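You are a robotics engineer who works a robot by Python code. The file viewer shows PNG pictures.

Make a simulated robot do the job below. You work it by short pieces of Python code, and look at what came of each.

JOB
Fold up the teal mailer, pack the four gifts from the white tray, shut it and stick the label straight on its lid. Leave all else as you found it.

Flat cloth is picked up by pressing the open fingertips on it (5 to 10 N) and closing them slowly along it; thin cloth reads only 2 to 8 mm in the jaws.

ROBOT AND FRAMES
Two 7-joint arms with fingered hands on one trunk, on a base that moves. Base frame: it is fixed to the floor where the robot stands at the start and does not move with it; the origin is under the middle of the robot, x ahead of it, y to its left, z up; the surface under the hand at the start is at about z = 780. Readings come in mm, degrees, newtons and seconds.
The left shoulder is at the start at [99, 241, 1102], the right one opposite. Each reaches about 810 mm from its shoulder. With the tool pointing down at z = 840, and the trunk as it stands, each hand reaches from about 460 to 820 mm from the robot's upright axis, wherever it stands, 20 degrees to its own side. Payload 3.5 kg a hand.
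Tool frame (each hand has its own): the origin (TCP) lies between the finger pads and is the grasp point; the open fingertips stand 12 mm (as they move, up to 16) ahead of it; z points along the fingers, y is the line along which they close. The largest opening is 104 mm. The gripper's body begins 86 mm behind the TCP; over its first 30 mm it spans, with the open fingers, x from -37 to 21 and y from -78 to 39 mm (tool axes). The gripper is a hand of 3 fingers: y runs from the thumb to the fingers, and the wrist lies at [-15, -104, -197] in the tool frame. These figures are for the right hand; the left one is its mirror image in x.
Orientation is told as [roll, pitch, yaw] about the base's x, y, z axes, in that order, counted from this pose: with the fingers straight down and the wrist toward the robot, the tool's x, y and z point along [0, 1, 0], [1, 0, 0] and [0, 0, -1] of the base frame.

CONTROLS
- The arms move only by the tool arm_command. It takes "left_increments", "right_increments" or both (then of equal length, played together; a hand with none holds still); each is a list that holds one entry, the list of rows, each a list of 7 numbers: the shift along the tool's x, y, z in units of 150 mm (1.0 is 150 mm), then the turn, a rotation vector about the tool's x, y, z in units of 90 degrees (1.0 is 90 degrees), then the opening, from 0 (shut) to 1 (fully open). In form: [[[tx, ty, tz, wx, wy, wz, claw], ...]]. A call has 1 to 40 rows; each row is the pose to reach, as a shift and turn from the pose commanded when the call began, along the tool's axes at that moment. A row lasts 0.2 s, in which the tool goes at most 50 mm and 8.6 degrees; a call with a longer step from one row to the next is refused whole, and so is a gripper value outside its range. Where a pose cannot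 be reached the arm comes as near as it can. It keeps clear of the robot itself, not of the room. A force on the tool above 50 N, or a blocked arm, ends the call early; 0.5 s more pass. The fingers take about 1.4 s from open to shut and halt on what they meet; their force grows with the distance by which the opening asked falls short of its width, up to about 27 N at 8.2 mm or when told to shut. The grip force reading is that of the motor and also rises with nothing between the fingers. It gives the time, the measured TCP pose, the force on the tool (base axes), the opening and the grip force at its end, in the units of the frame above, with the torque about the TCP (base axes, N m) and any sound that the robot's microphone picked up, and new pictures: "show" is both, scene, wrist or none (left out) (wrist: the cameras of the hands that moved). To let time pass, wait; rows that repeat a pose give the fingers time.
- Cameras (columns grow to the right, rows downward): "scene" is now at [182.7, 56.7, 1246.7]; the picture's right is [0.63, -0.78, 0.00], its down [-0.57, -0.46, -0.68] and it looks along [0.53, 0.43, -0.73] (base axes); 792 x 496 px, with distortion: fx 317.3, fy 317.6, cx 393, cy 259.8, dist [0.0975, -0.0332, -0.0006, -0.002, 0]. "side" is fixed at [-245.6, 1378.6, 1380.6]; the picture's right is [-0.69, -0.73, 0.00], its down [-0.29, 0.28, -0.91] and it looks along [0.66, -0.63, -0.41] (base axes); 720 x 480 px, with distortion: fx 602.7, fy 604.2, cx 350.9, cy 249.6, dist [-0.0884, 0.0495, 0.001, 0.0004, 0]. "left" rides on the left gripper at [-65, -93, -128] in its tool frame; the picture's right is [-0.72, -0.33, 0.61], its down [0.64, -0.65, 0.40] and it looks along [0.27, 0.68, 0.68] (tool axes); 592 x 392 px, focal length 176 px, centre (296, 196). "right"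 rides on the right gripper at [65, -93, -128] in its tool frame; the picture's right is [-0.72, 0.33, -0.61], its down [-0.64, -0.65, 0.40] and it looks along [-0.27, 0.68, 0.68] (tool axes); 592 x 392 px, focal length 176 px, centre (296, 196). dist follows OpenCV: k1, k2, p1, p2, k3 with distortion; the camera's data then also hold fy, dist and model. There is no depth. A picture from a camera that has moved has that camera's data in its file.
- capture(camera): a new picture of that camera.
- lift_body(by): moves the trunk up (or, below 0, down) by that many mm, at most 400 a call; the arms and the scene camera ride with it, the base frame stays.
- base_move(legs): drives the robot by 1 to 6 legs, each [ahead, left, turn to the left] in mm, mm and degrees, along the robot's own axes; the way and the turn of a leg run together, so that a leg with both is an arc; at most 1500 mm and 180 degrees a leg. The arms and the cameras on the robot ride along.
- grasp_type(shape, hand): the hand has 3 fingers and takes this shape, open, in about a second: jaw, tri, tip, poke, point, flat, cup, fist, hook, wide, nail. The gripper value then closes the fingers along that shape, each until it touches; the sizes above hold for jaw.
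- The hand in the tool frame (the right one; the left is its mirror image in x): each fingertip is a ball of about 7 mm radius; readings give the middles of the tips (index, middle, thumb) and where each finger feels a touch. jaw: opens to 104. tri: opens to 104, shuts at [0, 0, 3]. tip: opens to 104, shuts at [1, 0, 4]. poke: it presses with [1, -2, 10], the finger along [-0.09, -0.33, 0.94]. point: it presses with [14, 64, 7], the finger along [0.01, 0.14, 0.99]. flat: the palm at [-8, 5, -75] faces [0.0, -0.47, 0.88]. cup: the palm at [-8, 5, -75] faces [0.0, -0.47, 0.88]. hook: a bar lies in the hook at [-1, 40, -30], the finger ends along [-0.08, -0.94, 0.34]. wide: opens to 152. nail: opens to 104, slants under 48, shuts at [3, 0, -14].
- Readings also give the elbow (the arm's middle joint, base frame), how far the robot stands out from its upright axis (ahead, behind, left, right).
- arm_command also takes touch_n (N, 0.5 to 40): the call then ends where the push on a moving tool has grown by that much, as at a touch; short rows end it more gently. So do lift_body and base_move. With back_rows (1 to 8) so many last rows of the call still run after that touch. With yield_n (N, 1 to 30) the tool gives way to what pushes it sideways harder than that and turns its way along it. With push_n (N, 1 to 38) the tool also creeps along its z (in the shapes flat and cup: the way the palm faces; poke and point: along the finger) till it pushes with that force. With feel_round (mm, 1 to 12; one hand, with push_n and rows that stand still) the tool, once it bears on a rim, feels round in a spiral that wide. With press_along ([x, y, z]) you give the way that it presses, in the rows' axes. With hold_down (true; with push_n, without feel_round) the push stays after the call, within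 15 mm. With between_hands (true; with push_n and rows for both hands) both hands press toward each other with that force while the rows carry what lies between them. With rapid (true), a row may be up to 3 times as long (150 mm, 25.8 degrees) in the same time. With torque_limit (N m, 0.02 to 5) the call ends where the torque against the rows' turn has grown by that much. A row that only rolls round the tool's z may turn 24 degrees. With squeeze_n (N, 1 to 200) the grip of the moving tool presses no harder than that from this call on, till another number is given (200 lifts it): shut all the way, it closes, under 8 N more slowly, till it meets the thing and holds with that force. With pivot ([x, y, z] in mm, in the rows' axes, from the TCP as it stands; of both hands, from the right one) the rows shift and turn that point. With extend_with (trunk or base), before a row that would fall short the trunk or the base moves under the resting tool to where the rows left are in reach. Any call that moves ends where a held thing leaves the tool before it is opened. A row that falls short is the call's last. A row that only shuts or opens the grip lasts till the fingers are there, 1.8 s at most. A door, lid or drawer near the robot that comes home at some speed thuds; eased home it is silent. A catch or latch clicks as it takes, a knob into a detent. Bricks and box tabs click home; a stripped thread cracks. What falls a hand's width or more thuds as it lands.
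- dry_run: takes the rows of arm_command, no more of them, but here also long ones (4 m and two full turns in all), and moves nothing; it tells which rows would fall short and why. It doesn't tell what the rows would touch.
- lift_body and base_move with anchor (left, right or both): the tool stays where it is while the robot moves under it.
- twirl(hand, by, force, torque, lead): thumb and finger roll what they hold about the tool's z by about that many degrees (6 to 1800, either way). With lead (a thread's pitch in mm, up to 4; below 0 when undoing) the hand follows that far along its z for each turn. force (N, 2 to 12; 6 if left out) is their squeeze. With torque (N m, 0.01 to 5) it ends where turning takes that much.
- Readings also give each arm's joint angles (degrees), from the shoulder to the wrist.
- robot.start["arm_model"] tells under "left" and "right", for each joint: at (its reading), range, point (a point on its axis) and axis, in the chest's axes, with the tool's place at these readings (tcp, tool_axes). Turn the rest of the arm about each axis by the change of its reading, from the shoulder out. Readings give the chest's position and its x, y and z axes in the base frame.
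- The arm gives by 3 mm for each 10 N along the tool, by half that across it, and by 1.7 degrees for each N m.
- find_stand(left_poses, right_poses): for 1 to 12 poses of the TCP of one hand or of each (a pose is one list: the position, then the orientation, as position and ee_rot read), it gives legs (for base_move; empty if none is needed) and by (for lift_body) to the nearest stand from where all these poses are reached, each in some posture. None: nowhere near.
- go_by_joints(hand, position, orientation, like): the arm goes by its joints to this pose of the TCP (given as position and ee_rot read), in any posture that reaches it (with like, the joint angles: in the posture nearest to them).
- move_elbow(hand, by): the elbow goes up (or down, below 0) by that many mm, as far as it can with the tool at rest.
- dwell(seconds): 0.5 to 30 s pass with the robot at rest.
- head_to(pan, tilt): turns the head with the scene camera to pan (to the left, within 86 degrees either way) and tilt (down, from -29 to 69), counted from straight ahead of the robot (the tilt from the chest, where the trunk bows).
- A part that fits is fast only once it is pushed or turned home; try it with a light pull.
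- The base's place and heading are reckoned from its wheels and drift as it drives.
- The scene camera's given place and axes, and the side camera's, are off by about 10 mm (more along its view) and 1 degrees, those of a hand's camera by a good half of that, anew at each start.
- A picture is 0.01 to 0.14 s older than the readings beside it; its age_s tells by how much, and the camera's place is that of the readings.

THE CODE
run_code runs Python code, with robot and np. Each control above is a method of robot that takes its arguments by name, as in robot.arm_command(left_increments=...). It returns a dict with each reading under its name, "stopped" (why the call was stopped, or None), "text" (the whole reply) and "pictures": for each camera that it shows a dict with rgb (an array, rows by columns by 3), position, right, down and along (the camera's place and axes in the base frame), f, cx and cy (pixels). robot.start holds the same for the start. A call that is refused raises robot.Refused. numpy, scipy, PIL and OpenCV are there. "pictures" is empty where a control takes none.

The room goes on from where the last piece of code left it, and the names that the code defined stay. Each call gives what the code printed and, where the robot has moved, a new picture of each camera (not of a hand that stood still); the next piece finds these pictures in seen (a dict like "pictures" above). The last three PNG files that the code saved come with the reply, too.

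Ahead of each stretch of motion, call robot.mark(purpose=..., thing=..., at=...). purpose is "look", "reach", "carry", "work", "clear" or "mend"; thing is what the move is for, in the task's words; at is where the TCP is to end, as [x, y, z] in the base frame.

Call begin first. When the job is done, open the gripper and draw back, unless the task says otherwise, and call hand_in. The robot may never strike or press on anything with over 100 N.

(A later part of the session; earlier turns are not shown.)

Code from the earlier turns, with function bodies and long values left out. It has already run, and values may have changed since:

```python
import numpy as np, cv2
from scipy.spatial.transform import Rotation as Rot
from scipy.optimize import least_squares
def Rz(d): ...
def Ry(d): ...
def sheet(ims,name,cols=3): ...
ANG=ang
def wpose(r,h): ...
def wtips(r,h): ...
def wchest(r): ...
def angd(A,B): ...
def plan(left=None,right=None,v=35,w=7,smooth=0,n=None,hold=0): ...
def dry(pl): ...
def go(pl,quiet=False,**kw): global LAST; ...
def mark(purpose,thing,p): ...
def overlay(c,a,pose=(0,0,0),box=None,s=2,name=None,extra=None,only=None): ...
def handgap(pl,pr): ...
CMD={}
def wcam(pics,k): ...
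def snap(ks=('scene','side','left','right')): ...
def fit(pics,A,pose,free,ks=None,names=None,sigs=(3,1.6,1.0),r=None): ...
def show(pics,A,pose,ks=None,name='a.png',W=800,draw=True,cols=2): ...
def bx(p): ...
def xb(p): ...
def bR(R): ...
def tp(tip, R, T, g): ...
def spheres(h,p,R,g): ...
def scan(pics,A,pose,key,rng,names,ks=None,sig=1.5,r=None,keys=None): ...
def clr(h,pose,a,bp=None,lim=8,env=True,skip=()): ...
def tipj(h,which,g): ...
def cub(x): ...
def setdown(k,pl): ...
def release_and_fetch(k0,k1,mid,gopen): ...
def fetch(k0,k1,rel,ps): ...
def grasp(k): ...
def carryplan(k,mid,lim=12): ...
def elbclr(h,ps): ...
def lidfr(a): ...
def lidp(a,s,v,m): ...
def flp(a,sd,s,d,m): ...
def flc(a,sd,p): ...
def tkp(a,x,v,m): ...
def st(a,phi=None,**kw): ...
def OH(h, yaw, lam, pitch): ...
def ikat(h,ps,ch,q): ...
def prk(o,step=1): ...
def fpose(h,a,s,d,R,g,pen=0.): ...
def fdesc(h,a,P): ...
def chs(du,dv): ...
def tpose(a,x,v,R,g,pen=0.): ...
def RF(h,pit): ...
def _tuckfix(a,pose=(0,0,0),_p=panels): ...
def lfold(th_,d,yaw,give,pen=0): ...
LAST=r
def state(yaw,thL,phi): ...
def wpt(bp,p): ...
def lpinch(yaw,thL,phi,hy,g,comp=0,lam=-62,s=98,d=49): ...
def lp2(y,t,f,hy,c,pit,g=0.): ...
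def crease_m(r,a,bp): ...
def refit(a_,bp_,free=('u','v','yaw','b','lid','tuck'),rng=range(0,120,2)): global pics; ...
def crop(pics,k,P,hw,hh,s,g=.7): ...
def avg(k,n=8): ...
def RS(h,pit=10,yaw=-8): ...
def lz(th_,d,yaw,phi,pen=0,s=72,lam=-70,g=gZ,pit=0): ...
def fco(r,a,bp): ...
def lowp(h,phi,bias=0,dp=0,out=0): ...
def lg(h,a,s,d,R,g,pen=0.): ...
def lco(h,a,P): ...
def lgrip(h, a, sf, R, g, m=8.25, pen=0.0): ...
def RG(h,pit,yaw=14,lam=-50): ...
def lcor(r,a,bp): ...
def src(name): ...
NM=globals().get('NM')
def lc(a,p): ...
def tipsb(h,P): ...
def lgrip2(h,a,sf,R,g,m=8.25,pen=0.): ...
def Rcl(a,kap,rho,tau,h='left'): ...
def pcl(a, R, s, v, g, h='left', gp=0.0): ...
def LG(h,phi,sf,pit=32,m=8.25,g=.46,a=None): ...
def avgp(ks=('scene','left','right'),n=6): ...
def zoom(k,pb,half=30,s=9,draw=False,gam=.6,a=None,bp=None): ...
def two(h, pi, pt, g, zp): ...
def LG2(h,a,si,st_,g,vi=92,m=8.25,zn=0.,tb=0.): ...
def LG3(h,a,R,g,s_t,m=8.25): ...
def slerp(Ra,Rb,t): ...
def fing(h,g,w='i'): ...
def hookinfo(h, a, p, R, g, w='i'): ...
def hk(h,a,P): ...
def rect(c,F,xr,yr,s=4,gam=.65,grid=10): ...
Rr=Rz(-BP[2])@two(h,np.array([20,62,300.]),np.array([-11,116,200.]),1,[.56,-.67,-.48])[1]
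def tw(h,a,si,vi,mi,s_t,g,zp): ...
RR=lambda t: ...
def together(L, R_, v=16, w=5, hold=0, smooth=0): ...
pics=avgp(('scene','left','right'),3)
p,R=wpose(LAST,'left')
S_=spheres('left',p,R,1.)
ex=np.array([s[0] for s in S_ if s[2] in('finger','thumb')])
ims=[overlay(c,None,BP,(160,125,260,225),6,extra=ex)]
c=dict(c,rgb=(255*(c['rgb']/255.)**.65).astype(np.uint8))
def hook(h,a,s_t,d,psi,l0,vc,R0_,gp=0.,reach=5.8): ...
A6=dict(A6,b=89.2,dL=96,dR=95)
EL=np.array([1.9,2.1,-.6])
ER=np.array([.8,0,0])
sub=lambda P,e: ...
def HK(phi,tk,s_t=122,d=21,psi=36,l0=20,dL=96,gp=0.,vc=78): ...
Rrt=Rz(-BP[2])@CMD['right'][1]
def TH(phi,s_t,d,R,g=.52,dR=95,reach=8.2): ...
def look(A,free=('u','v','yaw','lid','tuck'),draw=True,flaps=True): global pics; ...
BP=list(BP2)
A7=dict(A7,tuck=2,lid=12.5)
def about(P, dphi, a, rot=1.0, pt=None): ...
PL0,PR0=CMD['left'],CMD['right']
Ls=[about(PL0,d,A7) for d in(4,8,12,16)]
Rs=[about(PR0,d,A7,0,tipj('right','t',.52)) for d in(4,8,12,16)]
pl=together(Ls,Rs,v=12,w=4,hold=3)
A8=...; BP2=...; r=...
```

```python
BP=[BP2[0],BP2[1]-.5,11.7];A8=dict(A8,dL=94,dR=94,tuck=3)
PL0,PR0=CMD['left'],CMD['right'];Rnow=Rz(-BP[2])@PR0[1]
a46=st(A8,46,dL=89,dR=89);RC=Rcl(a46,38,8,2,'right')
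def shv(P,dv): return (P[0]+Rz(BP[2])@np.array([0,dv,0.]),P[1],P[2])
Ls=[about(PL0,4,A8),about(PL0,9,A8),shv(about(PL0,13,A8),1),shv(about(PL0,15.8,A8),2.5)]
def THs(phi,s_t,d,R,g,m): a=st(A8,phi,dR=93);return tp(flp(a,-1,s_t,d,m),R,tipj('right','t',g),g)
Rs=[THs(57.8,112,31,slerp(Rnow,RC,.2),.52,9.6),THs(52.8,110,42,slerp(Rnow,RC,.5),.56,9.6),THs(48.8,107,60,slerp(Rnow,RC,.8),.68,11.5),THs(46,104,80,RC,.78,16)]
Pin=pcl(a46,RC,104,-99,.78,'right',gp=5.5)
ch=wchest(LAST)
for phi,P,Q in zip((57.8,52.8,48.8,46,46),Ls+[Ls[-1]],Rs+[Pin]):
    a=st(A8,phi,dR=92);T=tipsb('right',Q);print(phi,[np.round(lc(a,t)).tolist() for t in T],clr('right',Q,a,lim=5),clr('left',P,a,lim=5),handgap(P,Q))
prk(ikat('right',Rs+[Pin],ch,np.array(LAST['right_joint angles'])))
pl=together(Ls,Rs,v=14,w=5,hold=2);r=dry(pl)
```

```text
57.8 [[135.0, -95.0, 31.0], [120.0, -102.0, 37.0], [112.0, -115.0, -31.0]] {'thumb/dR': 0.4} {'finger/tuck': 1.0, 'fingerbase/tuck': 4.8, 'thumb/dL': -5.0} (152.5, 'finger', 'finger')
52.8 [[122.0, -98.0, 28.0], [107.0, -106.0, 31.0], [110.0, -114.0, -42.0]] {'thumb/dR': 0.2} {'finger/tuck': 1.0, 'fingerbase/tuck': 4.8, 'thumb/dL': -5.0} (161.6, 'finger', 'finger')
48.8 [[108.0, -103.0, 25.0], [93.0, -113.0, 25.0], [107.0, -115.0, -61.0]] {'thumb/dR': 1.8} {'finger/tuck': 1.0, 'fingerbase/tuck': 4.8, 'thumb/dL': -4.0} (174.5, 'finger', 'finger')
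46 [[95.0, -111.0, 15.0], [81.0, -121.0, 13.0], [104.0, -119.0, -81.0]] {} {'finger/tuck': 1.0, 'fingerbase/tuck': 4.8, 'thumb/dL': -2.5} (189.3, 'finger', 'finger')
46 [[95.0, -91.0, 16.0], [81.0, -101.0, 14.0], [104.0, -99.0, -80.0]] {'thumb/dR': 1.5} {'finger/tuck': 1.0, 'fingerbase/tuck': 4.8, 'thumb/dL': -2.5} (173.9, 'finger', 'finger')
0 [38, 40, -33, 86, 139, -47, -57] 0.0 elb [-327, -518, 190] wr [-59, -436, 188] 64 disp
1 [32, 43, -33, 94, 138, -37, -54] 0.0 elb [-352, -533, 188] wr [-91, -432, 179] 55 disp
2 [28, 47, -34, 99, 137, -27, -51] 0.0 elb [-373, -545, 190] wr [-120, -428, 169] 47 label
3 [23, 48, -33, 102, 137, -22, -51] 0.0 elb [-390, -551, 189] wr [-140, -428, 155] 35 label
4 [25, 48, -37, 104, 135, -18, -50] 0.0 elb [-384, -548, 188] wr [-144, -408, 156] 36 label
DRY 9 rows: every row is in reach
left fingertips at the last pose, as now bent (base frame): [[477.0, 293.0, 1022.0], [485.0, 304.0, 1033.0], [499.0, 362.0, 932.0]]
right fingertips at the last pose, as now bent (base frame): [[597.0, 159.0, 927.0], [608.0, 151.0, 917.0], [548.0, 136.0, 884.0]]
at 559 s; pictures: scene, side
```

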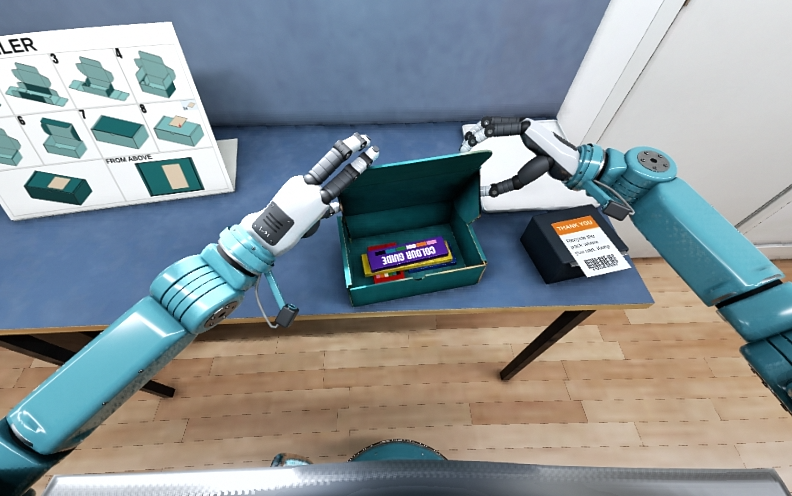

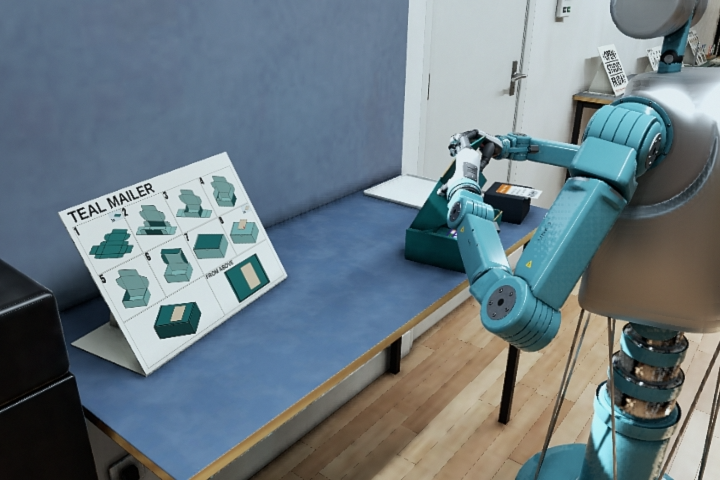

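```python
mark('work','mailer lid',pl['left'][-1][0]);r=go(pl)
A9,BP2=look(st(A8,46,tuck=3,dL=89,dR=89))
```

```text
t 561.0 stopped: None | left joints allow a turn about the tool's z of: [120.0, -70.0] / right joints allow a turn about the tool's z of: [40.0, -150.0]
  left p [-101.1  -38.   200.8] err [0.8 0.7 2.7] 0.3 F [-1.7  1.4  3.1] M [0.16 0.06 0.05] w 96.5 0.0 {'left_mean force': [-1.59, 1.03, 3.76], 'left_touch': [[-9.0, 45.6, -18.0], None, [-3.0, -53.7, 5.3]]}
     tips [[-115.4, -73.2, 244.4], [-106.6, -62.7, 254.5], [-85.6, -7.3, 155.1]] q [7, 37, -34, 122, 5, 21, -12] elb [-447.  313.  137.]
  right p [ -33.4 -232.1  126.2] err [0.3 1.5 1.3] 0.5 F [-0.1  0.4  0.8] M [-0.02  0.03 -0.01] w 83.1 0.1 {'right_mean force': [0.22, -0.23, -0.02]}
     tips [[1.8, -215.4, 155.0], [10.2, -225.5, 145.5], [-71.4, -239.8, 96.6]] q [24, 49, -34, 103, 136, -21, -50] elb [-386. -553.  193.]
fit {'f': 87.0, 'efL': 90.0, 'dR': 89.0, 'b': 89.2, 'lid': 46.3, 'efR': 91.0, 'ebR': 91.0, 'ebL': 90.0, 'dL': 89.0, 'oR': 90.0, 'iR': 180.0, 'oL': 90.0, 'iL': 180.0, 'tuck': -2.1} [-43.16, -114.73, 11.13] 578
scan dL [(88.0, 46), (93.0, 42), (103.0, 36), (112.0, 32)]
scan dR [(84.0, 61), (89.0, 57), (60.0, 44)]
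phi 44.5
left on lid [[217.5, 54.7, 21.7], [216.9, 63.3, 36.4], [125.0, 113.6, -12.6]]
right on lid [[92.4, -107.5, 19.2], [81.2, -119.0, 16.9], [106.0, -117.2, -76.0]]
left [[217.5, -23.5, -51.5], [216.9, -37.9, -42.4], [125.0, 12.8, 6.1]]
right [[92.4, -19.1, 2.5], [81.2, -15.5, 13.7], [106.0, 76.6, 2.2]]
index to index [-87.5 162.2  89.4]
left mean F box [-1.22  1.45  3.76]
right mean F box [ 0.14 -0.28 -0.02]
at 562 s; pictures: scene, right, left, side, a.png
```

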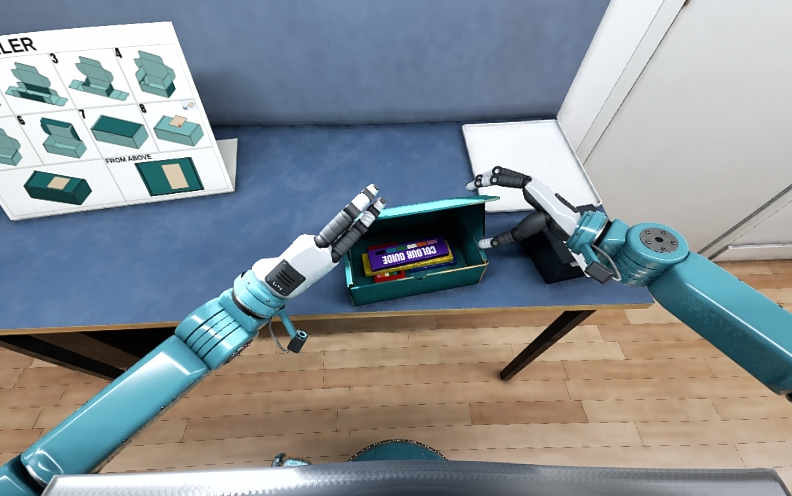

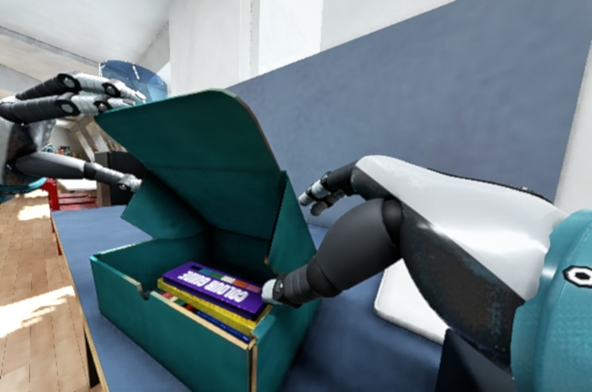

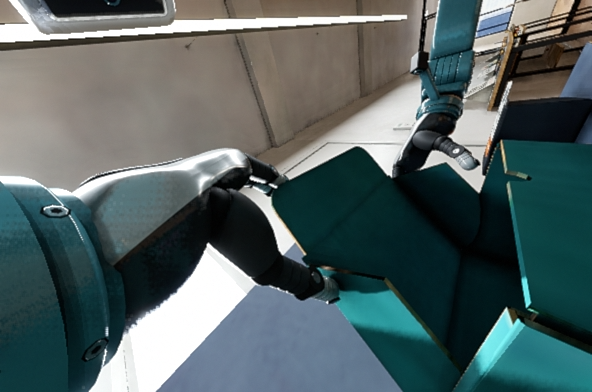

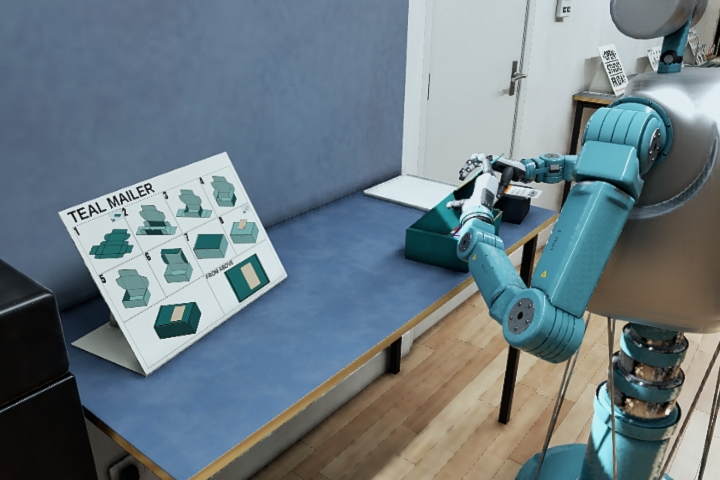

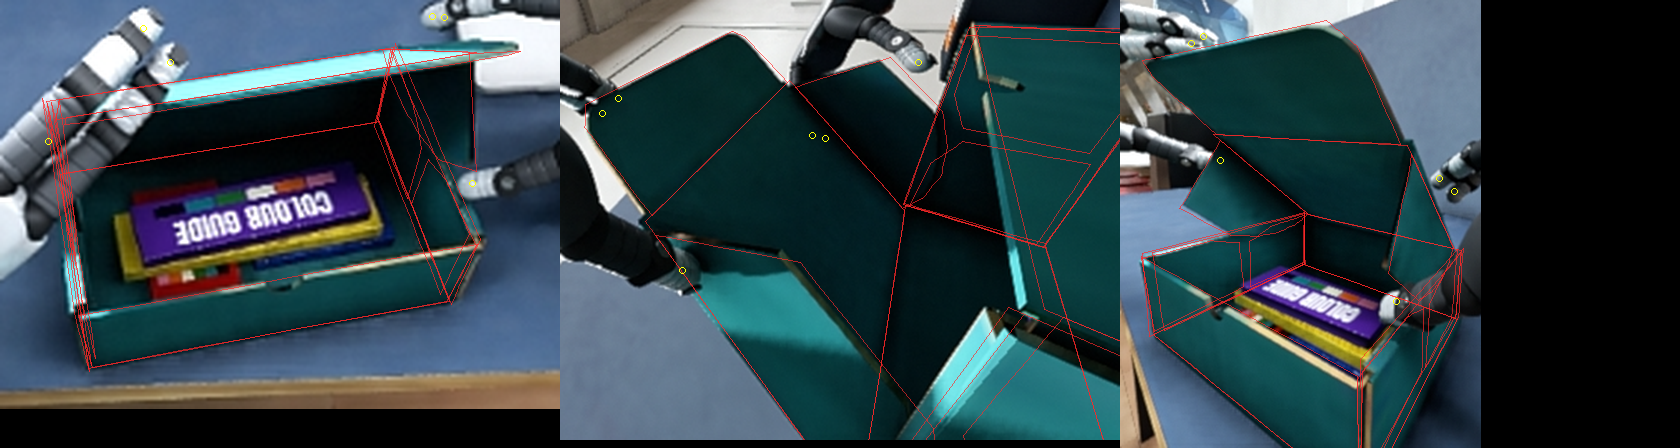

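```python
BP=list(BP2);pics=avgp(('scene','left','right'),3)
A9,BP=fit(pics,dict(A9,dL=87,dR=84,tuck=0),BP,['u','v','yaw','f','b','lid','tuck','dL','dR'],names=NM,sigs=(2.5,1.6,1.))
for k in('left','right','scene'): fit(pics,A9,BP,['u','f','lid','tuck'],ks=[k],names=NM,sigs=(2.5,1.6,1.))
print('phi',180-A9['b']-A9['lid']);lcor(LAST,A9,BP)
ims=[]
for k,b,s in(('left',(400,90,530,220),5.5),('right',(220,220,350,350),5.5)):
    c=wcam(pics,k);c=dict(c,rgb=(255*(c['rgb']/255.)**.55).astype(np.uint8));ims.append(overlay(c,A9,BP,b,s,extra=wtips(LAST,'right'),only=['dR','oR','front']))
sheet(ims,'a.png',2)
```

```text
fit {'f': 89.2, 'efL': 90.0, 'dR': 86.1, 'b': 88.9, 'lid': 45.4, 'efR': 91.0, 'ebR': 91.0, 'ebL': 90.0, 'dL': 86.7, 'oR': 90.0, 'iR': 180.0, 'oL': 90.0, 'iL': 180.0, 'tuck': 5.6} [-41.8, -118.74, 10.57] 746
fit {'f': 89.6, 'efL': 90.0, 'dR': 86.1, 'b': 88.9, 'lid': 45.8, 'efR': 91.0, 'ebR': 91.0, 'ebL': 90.0, 'dL': 86.7, 'oR': 90.0, 'iR': 180.0, 'oL': 90.0, 'iL': 180.0, 'tuck': 1.5} [-42.16, -118.74, 10.57] 224
fit {'f': 87.3, 'efL': 90.0, 'dR': 86.1, 'b': 88.9, 'lid': 46.0, 'efR': 91.0, 'ebR': 91.0, 'ebL': 90.0, 'dL': 86.7, 'oR': 90.0, 'iR': 180.0, 'oL': 90.0, 'iL': 180.0, 'tuck': 6.8} [-41.76, -118.74, 10.57] 275
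fit {'f': 91.6, 'efL': 90.0, 'dR': 86.1, 'b': 88.9, 'lid': 44.8, 'efR': 91.0, 'ebR': 91.0, 'ebL': 90.0, 'dL': 86.7, 'oR': 90.0, 'iR': 180.0, 'oL': 90.0, 'iL': 180.0, 'tuck': 5.7} [-42.71, -118.74, 10.57] 267
phi 45.699999999999996
left on lid [[219.0, 58.2, 16.0], [218.8, 67.0, 30.7], [126.1, 117.5, -16.7]]
right on lid [[92.8, -103.1, 17.3], [81.4, -114.5, 15.3], [104.3, -113.6, -78.1]]
at 567 s; pictures: a.png
```

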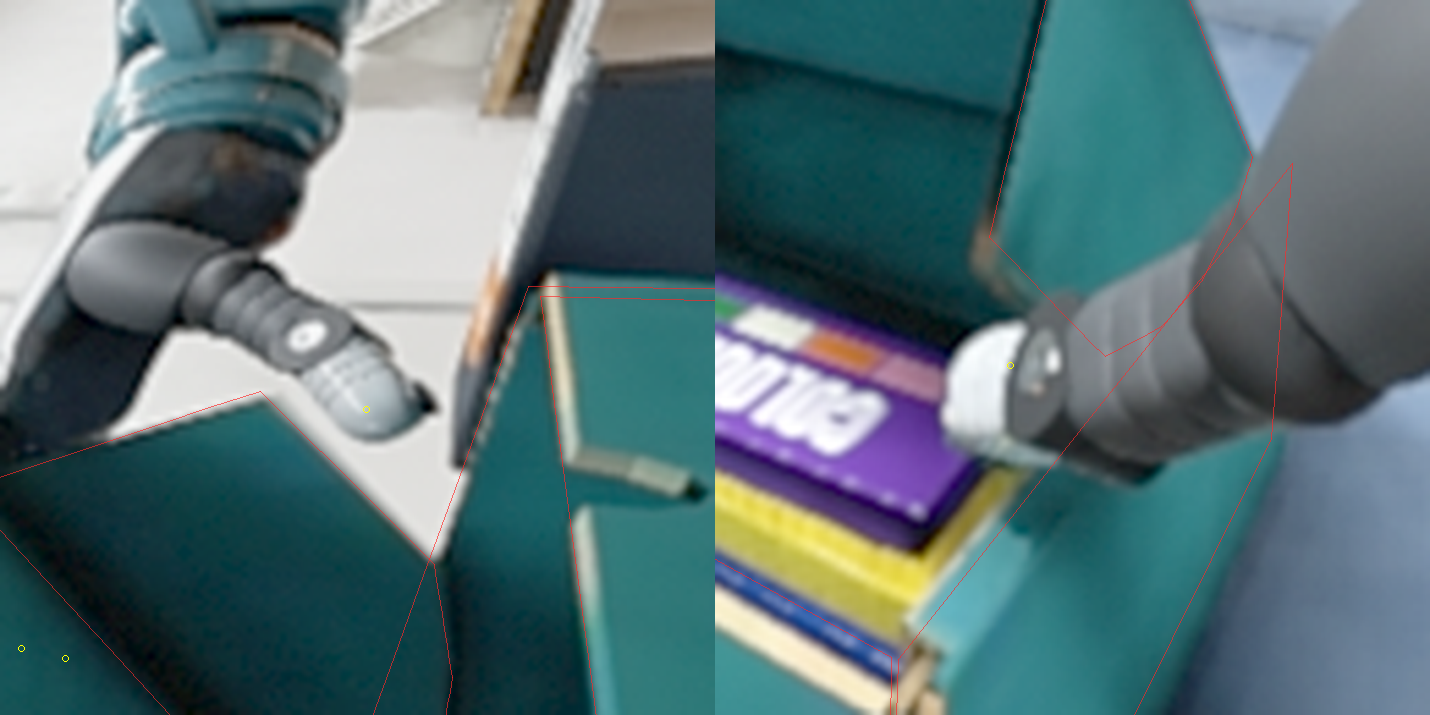

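```python
BP=[-42.2,-116.5,10.8];A9=dict(A9,f=88,b=89,lid=45.6,tuck=3,dL=87,dR=85.5)
RC=Rcl(A9,41,5,3,'right');Pin=pcl(A9,RC,100,-103.5,.78,'right',gp=5.3);Pin=sub(Pin,np.array([.3,1.,1.]))
print([np.round(lc(A9,t),1).tolist() for t in tipsb('right',Pin)],clr('right',Pin,A9,lim=6),angd(Pin[1],CMD['right'][1]));prk(ikat('right',[Pin],wchest(LAST),np.array(LAST['right_joint angles'])))
pl=plan(right=[Pin],v=8,w=3);pl['right']+=[(Pin[0],Pin[1],g_) for g_ in(.7,.62,.52,.52,.52,.52)]
mark('reach','mailer lid',Pin[0]);r=go(pl,squeeze_n=12)
A10,BP2=look(A9,flaps=False)
p,R=wpose(LAST,'right');print([np.round(lc(A10,p+R@np.array(t)),1).tolist() for t in LAST.get('right_touch',[]) if t is not None])
```

```text
[[95.1, -94.7, 15.3], [82.0, -105.5, 14.7], [99.6, -104.4, -80.5]] {'thumb/dR': 1.4} 5.297393178774156
0 [21, 47, -33, 105, 133, -17, -54] 0.0 elb [-395, -546, 181] wr [-152, -410, 153] 35 label
t 570.6 stopped: None | right joints allow a turn about the tool's z of: [40.0, -160.0]
  right p [ -36.2 -222.2  124.5] err [ 0.1 -1.2  1.5] 0.6 F [0.5 0.  0.6] M [ 0.1  -0.03 -0.06] w 61.7 12.0 {'right_mean force': [0.13, 0.43, 0.02], 'right_touch': [[6.3, 33.2, 4.3], [-11.3, 34.5, 4.0], [-0.1, -34.0, -6.0]]}
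     tips [[-9.5, -208.4, 150.2], [0.7, -217.5, 140.9], [-64.7, -227.0, 99.0]] q [21, 48, -34, 106, 133, -16, -53] elb [-393. -551.  185.]
fit {'f': 88.0, 'efL': 90.0, 'dR': 85.5, 'b': 89.0, 'lid': 45.3, 'efR': 91.0, 'ebR': 91.0, 'ebL': 90.0, 'dL': 87.0, 'oR': 90.0, 'iR': 180.0, 'oL': 90.0, 'iL': 180.0, 'tuck': 7.3} [-35.35, -120.49, 9.07] 600
phi 45.7
left on lid [[214.9, 61.0, 7.5], [221.9, 67.9, 24.0], [129.5, 118.9, -25.4]]
right on lid [[98.6, -90.9, 4.5], [85.9, -101.5, 4.2], [102.1, -100.6, -72.3]]
left mean F box [-0.13  0.03  1.66]
right mean F box [0.24 0.38 0.02]
[[97.0, -96.0, 1.1], [83.8, -107.8, 1.8], [105.0, -111.2, -65.0]]
at 572 s; pictures: scene, right, side, a.png
```

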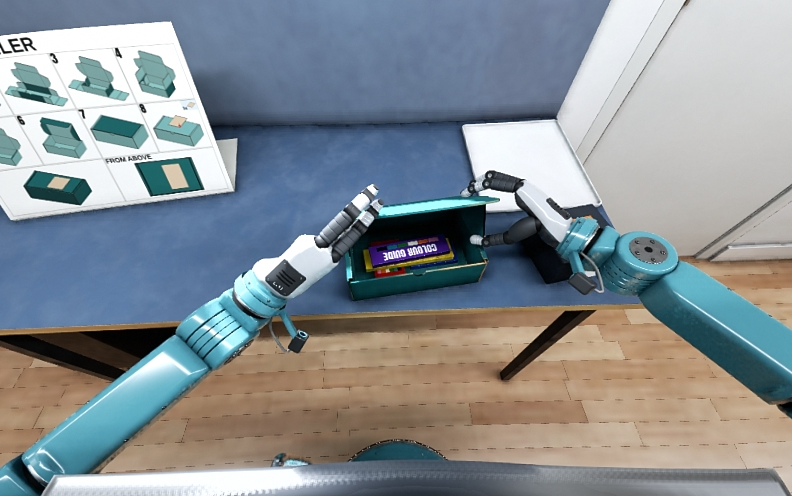

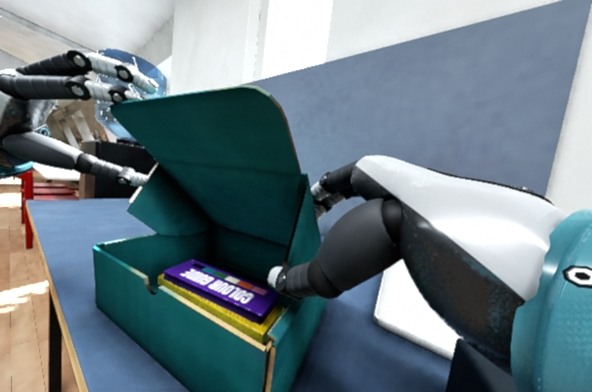

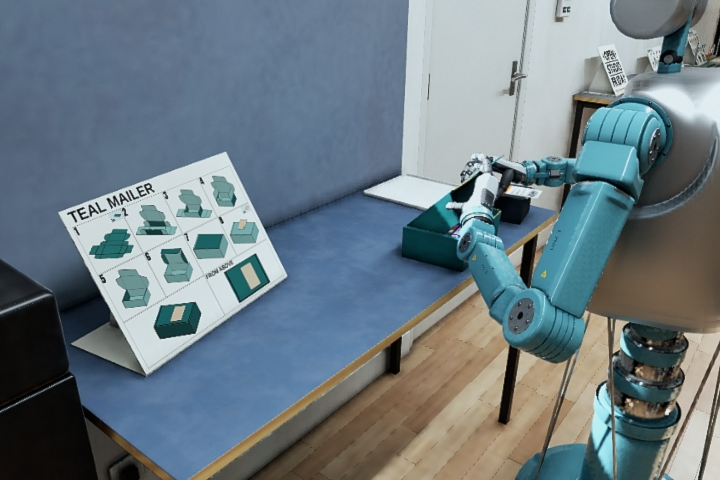

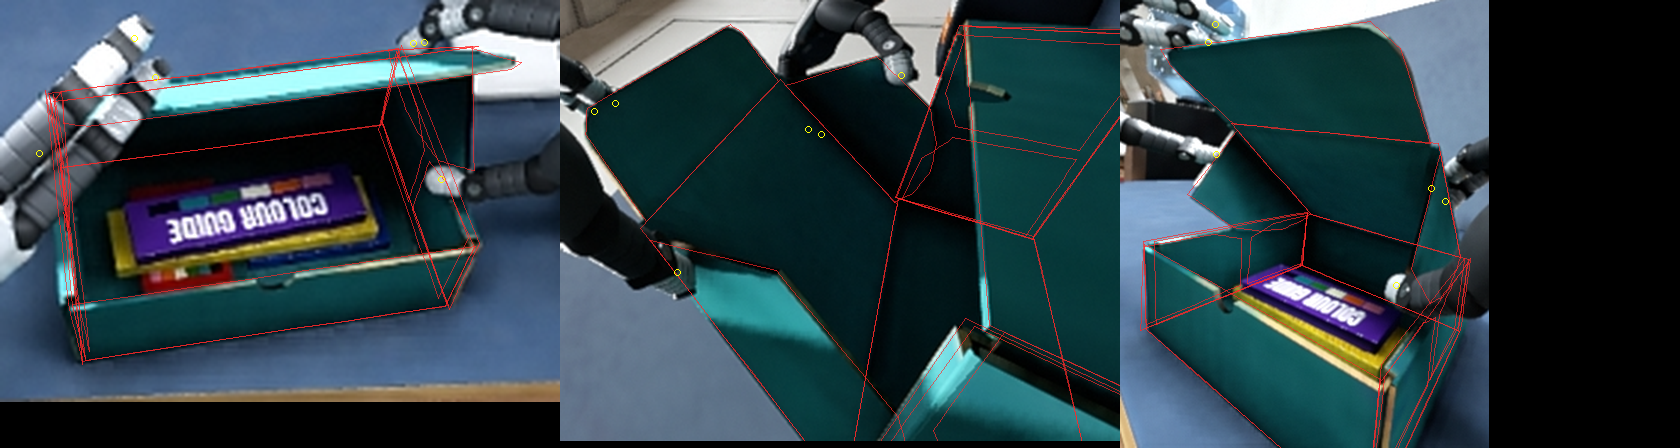

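```python
BP=[-35.6,-119.5,9.1];A10=dict(A10,tuck=0,lid=45.3)
ch=wchest(LAST);PRc=wpose(LAST,'right')+(.6,);qL=np.array(LAST['left_joint angles'])
def tpl(a,x,v,R,g,m=8.75): return tp(tkp(a,x,v,m),R,tipj('left','t',g),g)
for yaw,lam,pit in((0,-35,10),(0,-45,10),(10,-35,10),(10,-45,10),(20,-35,10),(20,-45,15),(10,-45,25),(30,-30,15),(0,-55,15)):
    R=OH('left',yaw,lam,pit);ps=[];out=[]
    for phi,th,x in((45.7,0,56),(45.7,50,54),(45.7,105,47),(23,105,46)):
        a=st(A10,phi,tuck=th);P=tpl(a,x,-68,R,.7);ps.append(P)
    o=ikat('left',ps,ch,np.array([40,20,-45,90,30,-60,0.]))
    a=st(A10,45.7,tuck=105);n=R.T@(tkp(a,0,0,0)-tkp(a,0,0,1))
    print((yaw,lam,pit),'turn',round(angd(bR(R),CMD['left'][1])),'n',np.round(n,2),[handgap(P,PRc)[0] for P in ps[:3]],[np.round(lc(a,t)).tolist() for t in tipsb('left',ps[2])[:2]],clr('left',ps[2],a,lim=3))
    for i in(0,2,3):print('    ',np.round(o[i][0]).astype(int).tolist(),round(o[i][1],1),'elb',np.round(o[i][2]).astype(int).tolist(),'wr',np.round(o[i][3]).astype(int).tolist())
```

```text
(0, -35, 10) turn 102 n [0.37 0.76 0.53] [75.9, 39.5, 14.5] [[98.0, -73.0, 26.0], [90.0, -60.0, 21.0]] {'thumb/tuck': 0.5}
     [38, -16, -37, 116, -10, -93, 56] 0.0 elb [-305, 43, 151] wr [-189, -84, 371]
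     [29, -9, -41, 112, -12, -79, 59] 0.0 elb [-342, 76, 119] wr [-188, -84, 289]
     [22, -6, -44, 110, -15, -70, 63] 0.0 elb [-375, 93, 103] wr [-204, -87, 233]
(0, -45, 10) turn 104 n [0.46 0.76 0.46] [74.9, 39.5, 15.2] [[99.0, -73.0, 27.0], [88.0, -61.0, 20.0]] {'thumb/tuck': 0.5}
     [30, -17, -32, 119, -7, -83, 53] 0.0 elb [-338, 40, 133] wr [-189, -59, 347]
     [21, -11, -34, 114, -6, -67, 55] 0.0 elb [-378, 72, 107] wr [-187, -59, 265]
     [14, -8, -36, 111, -9, -57, 56] 0.0 elb [-413, 87, 96] wr [-204, -61, 209]
(10, -35, 10) turn 99 n [0.5  0.75 0.45] [68.2, 29.8, 6.7] [[99.0, -88.0, 25.0], [89.0, -75.0, 21.0]] {'thumb/tuck': 0.5}
     [41, -12, -35, 114, 3, -90, 51] 0.0 elb [-287, 63, 155] wr [-168, -68, 371]
     [32, -7, -38, 111, 1, -76, 52] 0.0 elb [-326, 91, 123] wr [-167, -68, 289]
     [25, -4, -41, 109, -2, -66, 53] 0.0 elb [-360, 106, 106] wr [-183, -70, 233]
(10, -45, 10) turn 102 n [0.57 0.75 0.35] [66.4, 29.3, 7.4] [[100.0, -88.0, 25.0], [89.0, -77.0, 20.0]] {'thumb/tuck': 0.5}
     [35, -12, -31, 116, 9, -81, 50] 0.0 elb [-311, 69, 138] wr [-163, -43, 347]
     [26, -6, -33, 112, 9, -66, 48] 0.0 elb [-351, 95, 111] wr [-162, -43, 265]
     [19, -4, -35, 109, 7, -56, 48] 0.0 elb [-386, 107, 98] wr [-178, -45, 209]
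(20, -35, 10) turn 98 n [0.61 0.71 0.36] [60.1, 21.0, 1.5] [[103.0, -103.0, 21.0], [91.0, -90.0, 19.0]] {'thumb/tuck': 0.5}
     [44, -9, -33, 111, 16, -87, 45] 0.0 elb [-273, 79, 162] wr [-144, -55, 371]
     [35, -5, -36, 108, 14, -73, 43] 0.0 elb [-311, 102, 130] wr [-143, -55, 289]
     [28, -2, -39, 106, 11, -64, 42] 0.0 elb [-345, 114, 111] wr [-159, -57, 233]
(20, -45, 15) turn 97 n [0.7  0.65 0.29] [64.8, 25.6, 3.7] [[110.0, -101.0, 26.0], [97.0, -92.0, 23.0]] {'thumb/tuck': 0.5}
     [37, -7, -30, 114, 21, -75, 42] 0.0 elb [-299, 91, 139] wr [-145, -29, 340]
     [29, -3, -32, 109, 22, -60, 37] 0.0 elb [-338, 113, 114] wr [-144, -29, 258]
     [22, -1, -34, 106, 21, -51, 35] 0.0 elb [-371, 124, 101] wr [-160, -32, 201]
(10, -45, 25) turn 88 n [0.69 0.55 0.47] [78.7, 46.9, 19.7] [[121.0, -86.0, 35.0], [108.0, -76.0, 32.0]] {'thumb/tuck': 0.5}
     [26, -13, -32, 121, 2, -68, 39] 0.0 elb [-353, 62, 119] wr [-191, -42, 322]
     [18, -7, -33, 115, 3, -51, 38] 0.0 elb [-391, 92, 99] wr [-190, -42, 240]
     [12, -4, -35, 110, 1, -40, 38] 0.0 elb [-424, 104, 91] wr [-206, -45, 183]
(30, -30, 15) turn 90 n [0.72 0.59 0.38] [60.7, 19.5, -4.2] [[114.0, -115.0, 20.0], [101.0, -104.0, 20.0]] {'thumb/tuck': 0.5}
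     [47, -6, -35, 110, 22, -83, 38] 0.0 elb [-259, 94, 170] wr [-138, -54, 374]
     [38, -2, -38, 107, 20, -70, 35] 0.0 elb [-296, 116, 137] wr [-136, -54, 291]
     [31, 0, -41, 105, 17, -61, 33] 0.0 elb [-329, 126, 117] wr [-153, -57, 235]
(0, -55, 15) turn 102 n [0.59 0.7  0.41] [78.7, 43.4, 19.7] [[106.0, -72.0, 31.0], [94.0, -63.0, 24.0]] {'palm/lid': 2.5, 'thumb/tuck': 0.5, 'palm/tuck': 2.5}
     [21, -18, -28, 122, -1, -68, 46] 0.0 elb [-380, 37, 118] wr [-194, -39, 312]
     [13, -12, -29, 115, 1, -51, 46] 0.0 elb [-416, 69, 99] wr [-193, -39, 230]
     [7, -9, -30, 110, 1, -40, 45] 0.0 elb [-446, 84, 93] wr [-210, -42, 173]
at 572 s; pictures: none, as the robot has not moved
```

```python
def Rzy(z,y):
    z=np.array(z,float);z/=np.linalg.norm(z);y=np.array(y,float);y-=z*(y@z);y/=np.linalg.norm(y);return np.c_[np.cross(y,z),y,z]
RT=Rzy((.33,-.63,-.70),(-.2,-.77,.6));gT=.3
print('turn',angd(bR(RT),CMD['left'][1]))
FS=((0,57),(15,56.5),(30,56),(45,55),(60,53),(75,51),(88,49),(98,47.5))
FP=[tpl(st(A10,45.7,tuck=th),x,-68,RT,gT,8.5) for th,x in FS]
for (th,x),P in zip(FS,FP):
    a=st(A10,45.7,tuck=th);n=RT.T@(tkp(a,0,0,0)-tkp(a,0,0,1));print(th,np.round(n,2),clr('left',P,a,lim=6),handgap(P,PRc))
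Rl0=Rz(-BP[2])@CMD['left'][1];a=st(A10,45.7,tuck=0)
def tl(pb,R,g): return tp(pb,R,tipj('left','t',g),g)
AP=[tl(lidp(a,140,126,-8),slerp(Rl0,RT,.08),.97),tl(lidp(a,165,118,24),slerp(Rl0,RT,.35),.8),tl(lidp(a,198,40,36),slerp(Rl0,RT,.75),.5),tl(lidp(a,206,-55,26),RT,gT),tl(lidp(a,206,-68,15),RT,gT)]
pl=plan(left=AP,v=36,w=6,smooth=8)
for P in pl['left']:print(np.round(lc(a,tipsb('left',P)[2])),round(P[2],2),clr('left',P,a,lim=10))
prk(ikat('left',AP+FP[::3]+[tpl(st(A10,23,tuck=105),46,-68,RT,gT)],ch,qL))
r=dry(plan(left=AP+FP,v=30,w=6))
```

```text
turn 44.54182129586317
0 [-0.93 -0.28  0.25] {'thumb/tuck': -0.2} (75.3, 'finger', 'fingerbase')
15 [-0.8  -0.41  0.43] {'thumb/tuck': -0.1} (72.8, 'finger', 'fingerbase')
30 [-0.62 -0.52  0.59] {'thumb/tuck': 0.0} (69.3, 'finger', 'fingerbase')
45 [-0.39 -0.6   0.7 ] {'thumb/tuck': 0.2} (64.0, 'finger', 'palm')
60 [-0.14 -0.63  0.76] {'thumb/tuck': 0.2} (57.3, 'finger', 'palm')
75 [ 0.12 -0.62  0.77] {'thumb/tuck': 0.3} (51.1, 'finger', 'palm')
88 [ 0.34 -0.58  0.74] {'thumb/tuck': 0.3} (44.4, 'finger', 'thumbbase')
98 [ 0.5  -0.53  0.69] {'thumb/tuck': 0.3} (39.8, 'finger', 'thumbbase')
[138. 124. -12.] 0.98 {'thumb/dL': 7.5}
[151. 123.   5.] 0.9 {'thumb/lid': 8.1}
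[163. 118.  20.] 0.82 {}
[174.  98.  27.] 0.72 {}
[184.  74.  31.] 0.63 {}
[194.  49.  34.] 0.54 {}
[200.  17.  34.] 0.45 {}
[203. -19.  30.] 0.38 {}
[206. -54.  25.] 0.3 {}
[206. -68.  15.] 0.3 {'thumb/tuck': 6.3}
0 [10, 42, -33, 125, 7, 16, -8] 0.0 elb [-432, 336, 156] wr [-230, 143, 171] 137 table
1 [29, 53, -43, 130, 16, 3, 3] 0.0 elb [-373, 375, 214] wr [-205, 153, 242] 199 table
2 [65, 47, -67, 128, 42, -16, 0] 0.0 elb [-270, 348, 272] wr [-170, 91, 317] 244 table
3 [76, 29, -74, 116, 51, -26, -1] 0.0 elb [-204, 268, 288] wr [-140, 0, 339] 243 table
4 [73, 27, -73, 116, 47, -27, 1] 0.0 elb [-203, 254, 275] wr [-145, -14, 332] 230 table
5 [72, 27, -73, 116, 46, -28, 1] 0.0 elb [-206, 254, 269] wr [-150, -15, 327] 225 table
6 [64, 26, -73, 118, 37, -28, 2] 0.0 elb [-224, 251, 234] wr [-171, -18, 289] 194 table
7 [63, 27, -76, 113, 38, -21, -1] 0.0 elb [-230, 253, 228] wr [-158, -16, 254] 190 table
8 [56, 26, -79, 106, 33, -13, -5] 0.0 elb [-250, 249, 199] wr [-164, -17, 188] 140 table
DRY 14 rows: every row is in reach
left fingertips at the last pose, as now bent (base frame): [[517.0, 115.0, 970.0], [530.0, 111.0, 984.0], [519.0, 203.0, 910.0]]
at 574 s; pictures: scene, side
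```

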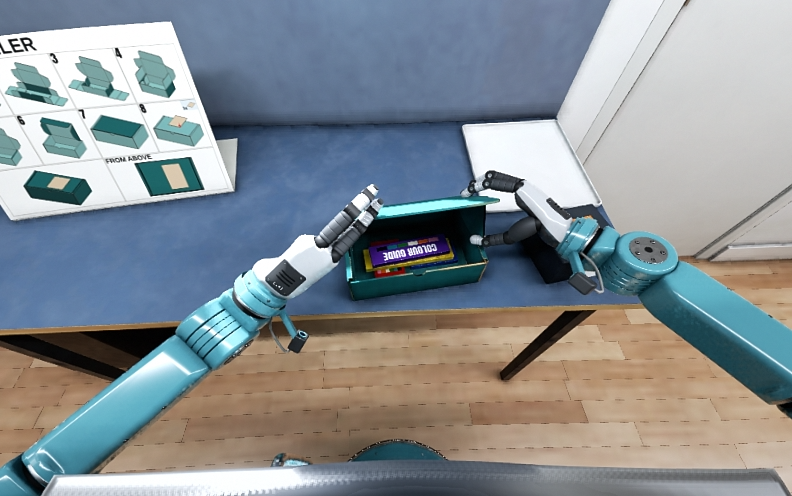

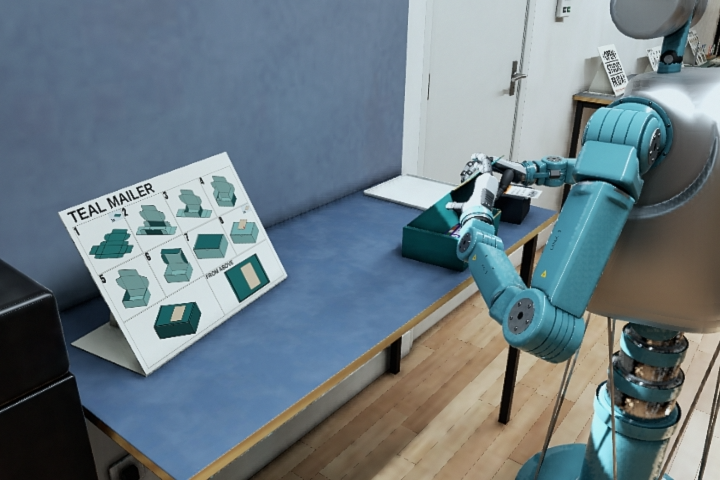

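```python
AP[0]=tl(lidp(a,140,126,-8),slerp(Rl0,RT,.08),1.)
pl=plan(left=AP,v=36,w=6,smooth=8)
mark('reach','mailer tuck',AP[-1][0]);r=go(pl)
A11,BP2=look(A10,flaps=False);print(LAST.get('right_touch'),LAST['right_grip_width'],LAST['right_ft_force'])
```

```text
t 577.1 stopped: None | left joints allow a turn about the tool's z of: [280.0, -90.0]
  left p [ -83.  -210.3  252. ] err [-0.2  2.4  1.8] 0.4 F [-0.7  0.6  0.3] M [-0.04 -0.05 -0.01] w 29.5 0.0 
     tips [[-88.0, -230.8, 259.7], [-73.2, -227.9, 267.7], [-79.6, -194.5, 236.3]] q [80, 28, -81, 116, 40, -23, 13] elb [-194.  260.  307.]
fit {'f': 88.0, 'efL': 90.0, 'dR': 85.5, 'b': 89.0, 'lid': 47.7, 'efR': 91.0, 'ebR': 91.0, 'ebL': 90.0, 'dL': 87.0, 'oR': 90.0, 'iR': 180.0, 'oL': 90.0, 'iL': 180.0, 'tuck': -3.5} [-34.83, -123.65, 9.15] 622
phi 43.3
left on lid [[232.5, -97.3, 32.7], [227.1, -96.8, 48.8], [206.3, -62.9, 25.3]]
right on lid [[98.7, -87.9, 8.7], [86.0, -98.5, 7.8], [105.1, -97.3, -67.6]]
[[5.7, 34.1, 3.7], [-10.6, 34.3, 3.8], [0.2, -34.8, -5.6]] 61.4 [1.1, 1.8, 0.8]
at 577 s; pictures: scene, left, side, a.png
```

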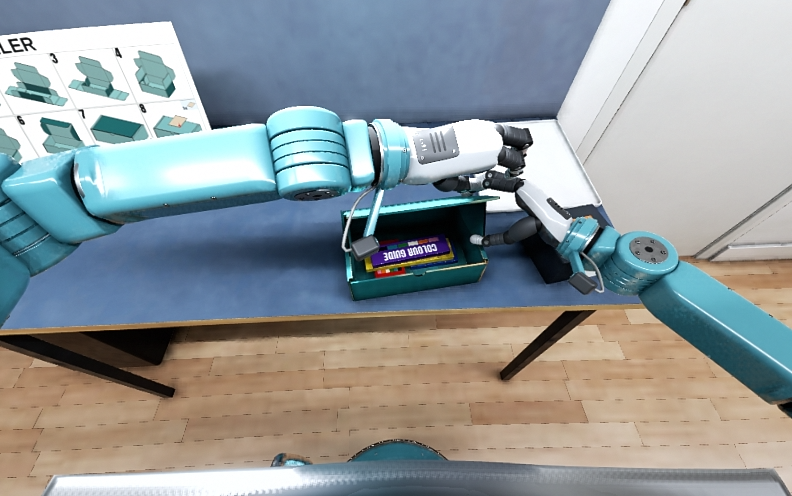

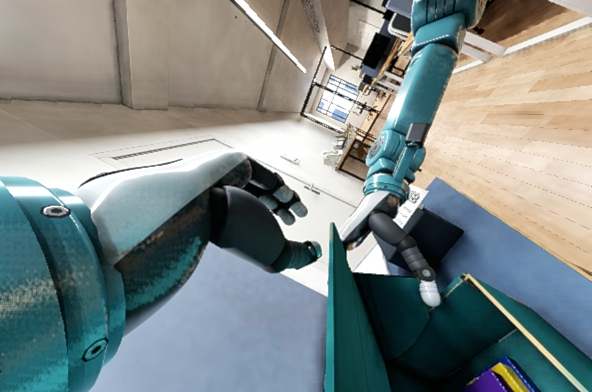

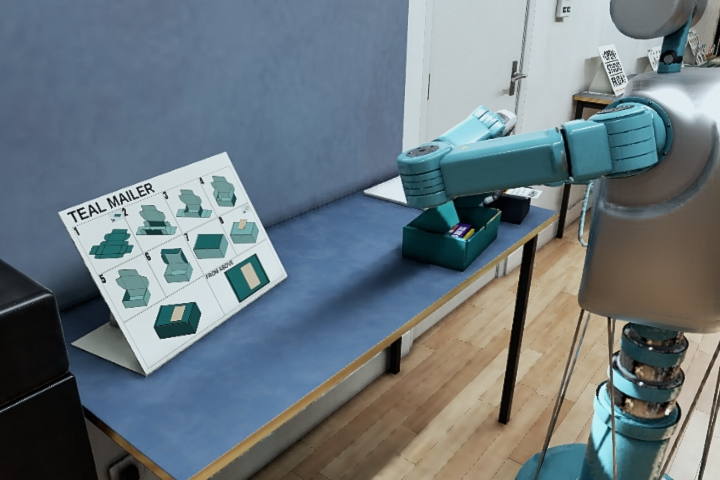

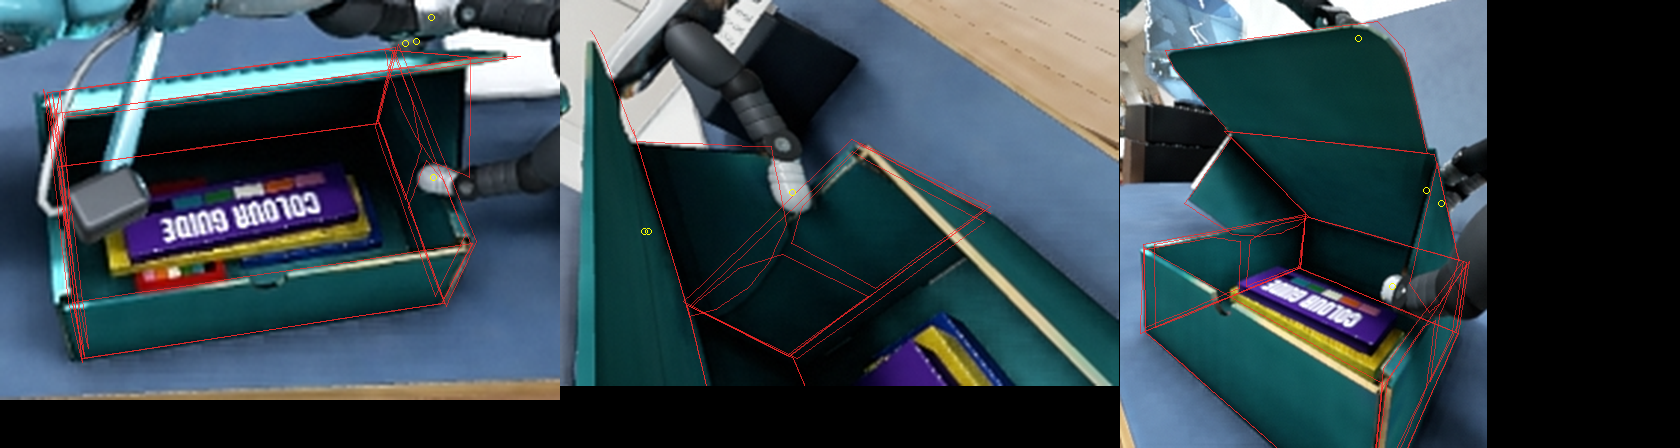

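```python
EL=np.array([-.2,2.,1.5]);A10=dict(A10,lid=45.6)
def FT(th,x,phi=45.4,m=8.5,v=-68,a=None): return sub(tpl(st(a or A10,phi,tuck=th),x,v,RT,gT,m),EL)
pl=plan(left=[FT(th,x) for th,x in((0,57),(15,56.5),(30,56),(45,55),(58,53.5))],v=10,w=5,hold=3)
mark('work','mailer tuck',pl['left'][-1][0]);r=go(pl)
print(LAST.get('right_touch'),LAST['right_grip_width'],LAST['right_mean force'],np.round(wpose(LAST,'right')[0],1))
A11,BP2=look(st(A10,45,tuck=55),free=('u','yaw','lid','tuck'),flaps=False)
```

```text
t 579.7 stopped: None | left joints allow a turn about the tool's z of: [280.0, -70.0]
  left p [-106.3 -218.6  198.3] err [1.5 0.1 4.8] 0.2 F [ 0.2 -1.   5.4] M [-0.02 -0.06  0.  ] w 31.5 0.0 {'left_mean force': [1.07, -0.76, 5.49], 'left_touch': [None, None, [-4.3, -26.8, 11.7]]}
     tips [[-111.7, -240.2, 207.4], [-96.7, -236.2, 214.2], [-104.7, -201.5, 180.8]] q [68, 27, -80, 117, 29, -24, 12] elb [-215.  254.  251.]
[[6.0, 32.8, 5.0], [-10.7, 32.6, 4.4], [-1.0, -37.4, -6.9]] 61.8 [-0.94, 0.2, 0.05] [ -37.9 -222.5  123.1]
fit {'f': 88.0, 'efL': 90.0, 'dR': 85.5, 'b': 89.0, 'lid': 47.4, 'efR': 91.0, 'ebR': 91.0, 'ebL': 90.0, 'dL': 87.0, 'oR': 90.0, 'iR': 180.0, 'oL': 90.0, 'iL': 180.0, 'tuck': 56.0} [-38.51, -119.5, 11.05] 449
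phi 43.6
left on lid [[215.0, -104.4, -24.0], [208.5, -103.4, -8.5], [186.4, -67.8, -33.4]]
right on lid [[99.5, -92.1, 2.9], [87.3, -103.1, 4.2], [103.8, -102.2, -73.2]]
left mean F box [ 0.8  -1.04  5.49]
right mean F box [-0.84  0.47  0.05]
at 580 s; pictures: scene, left, side, a.png
```

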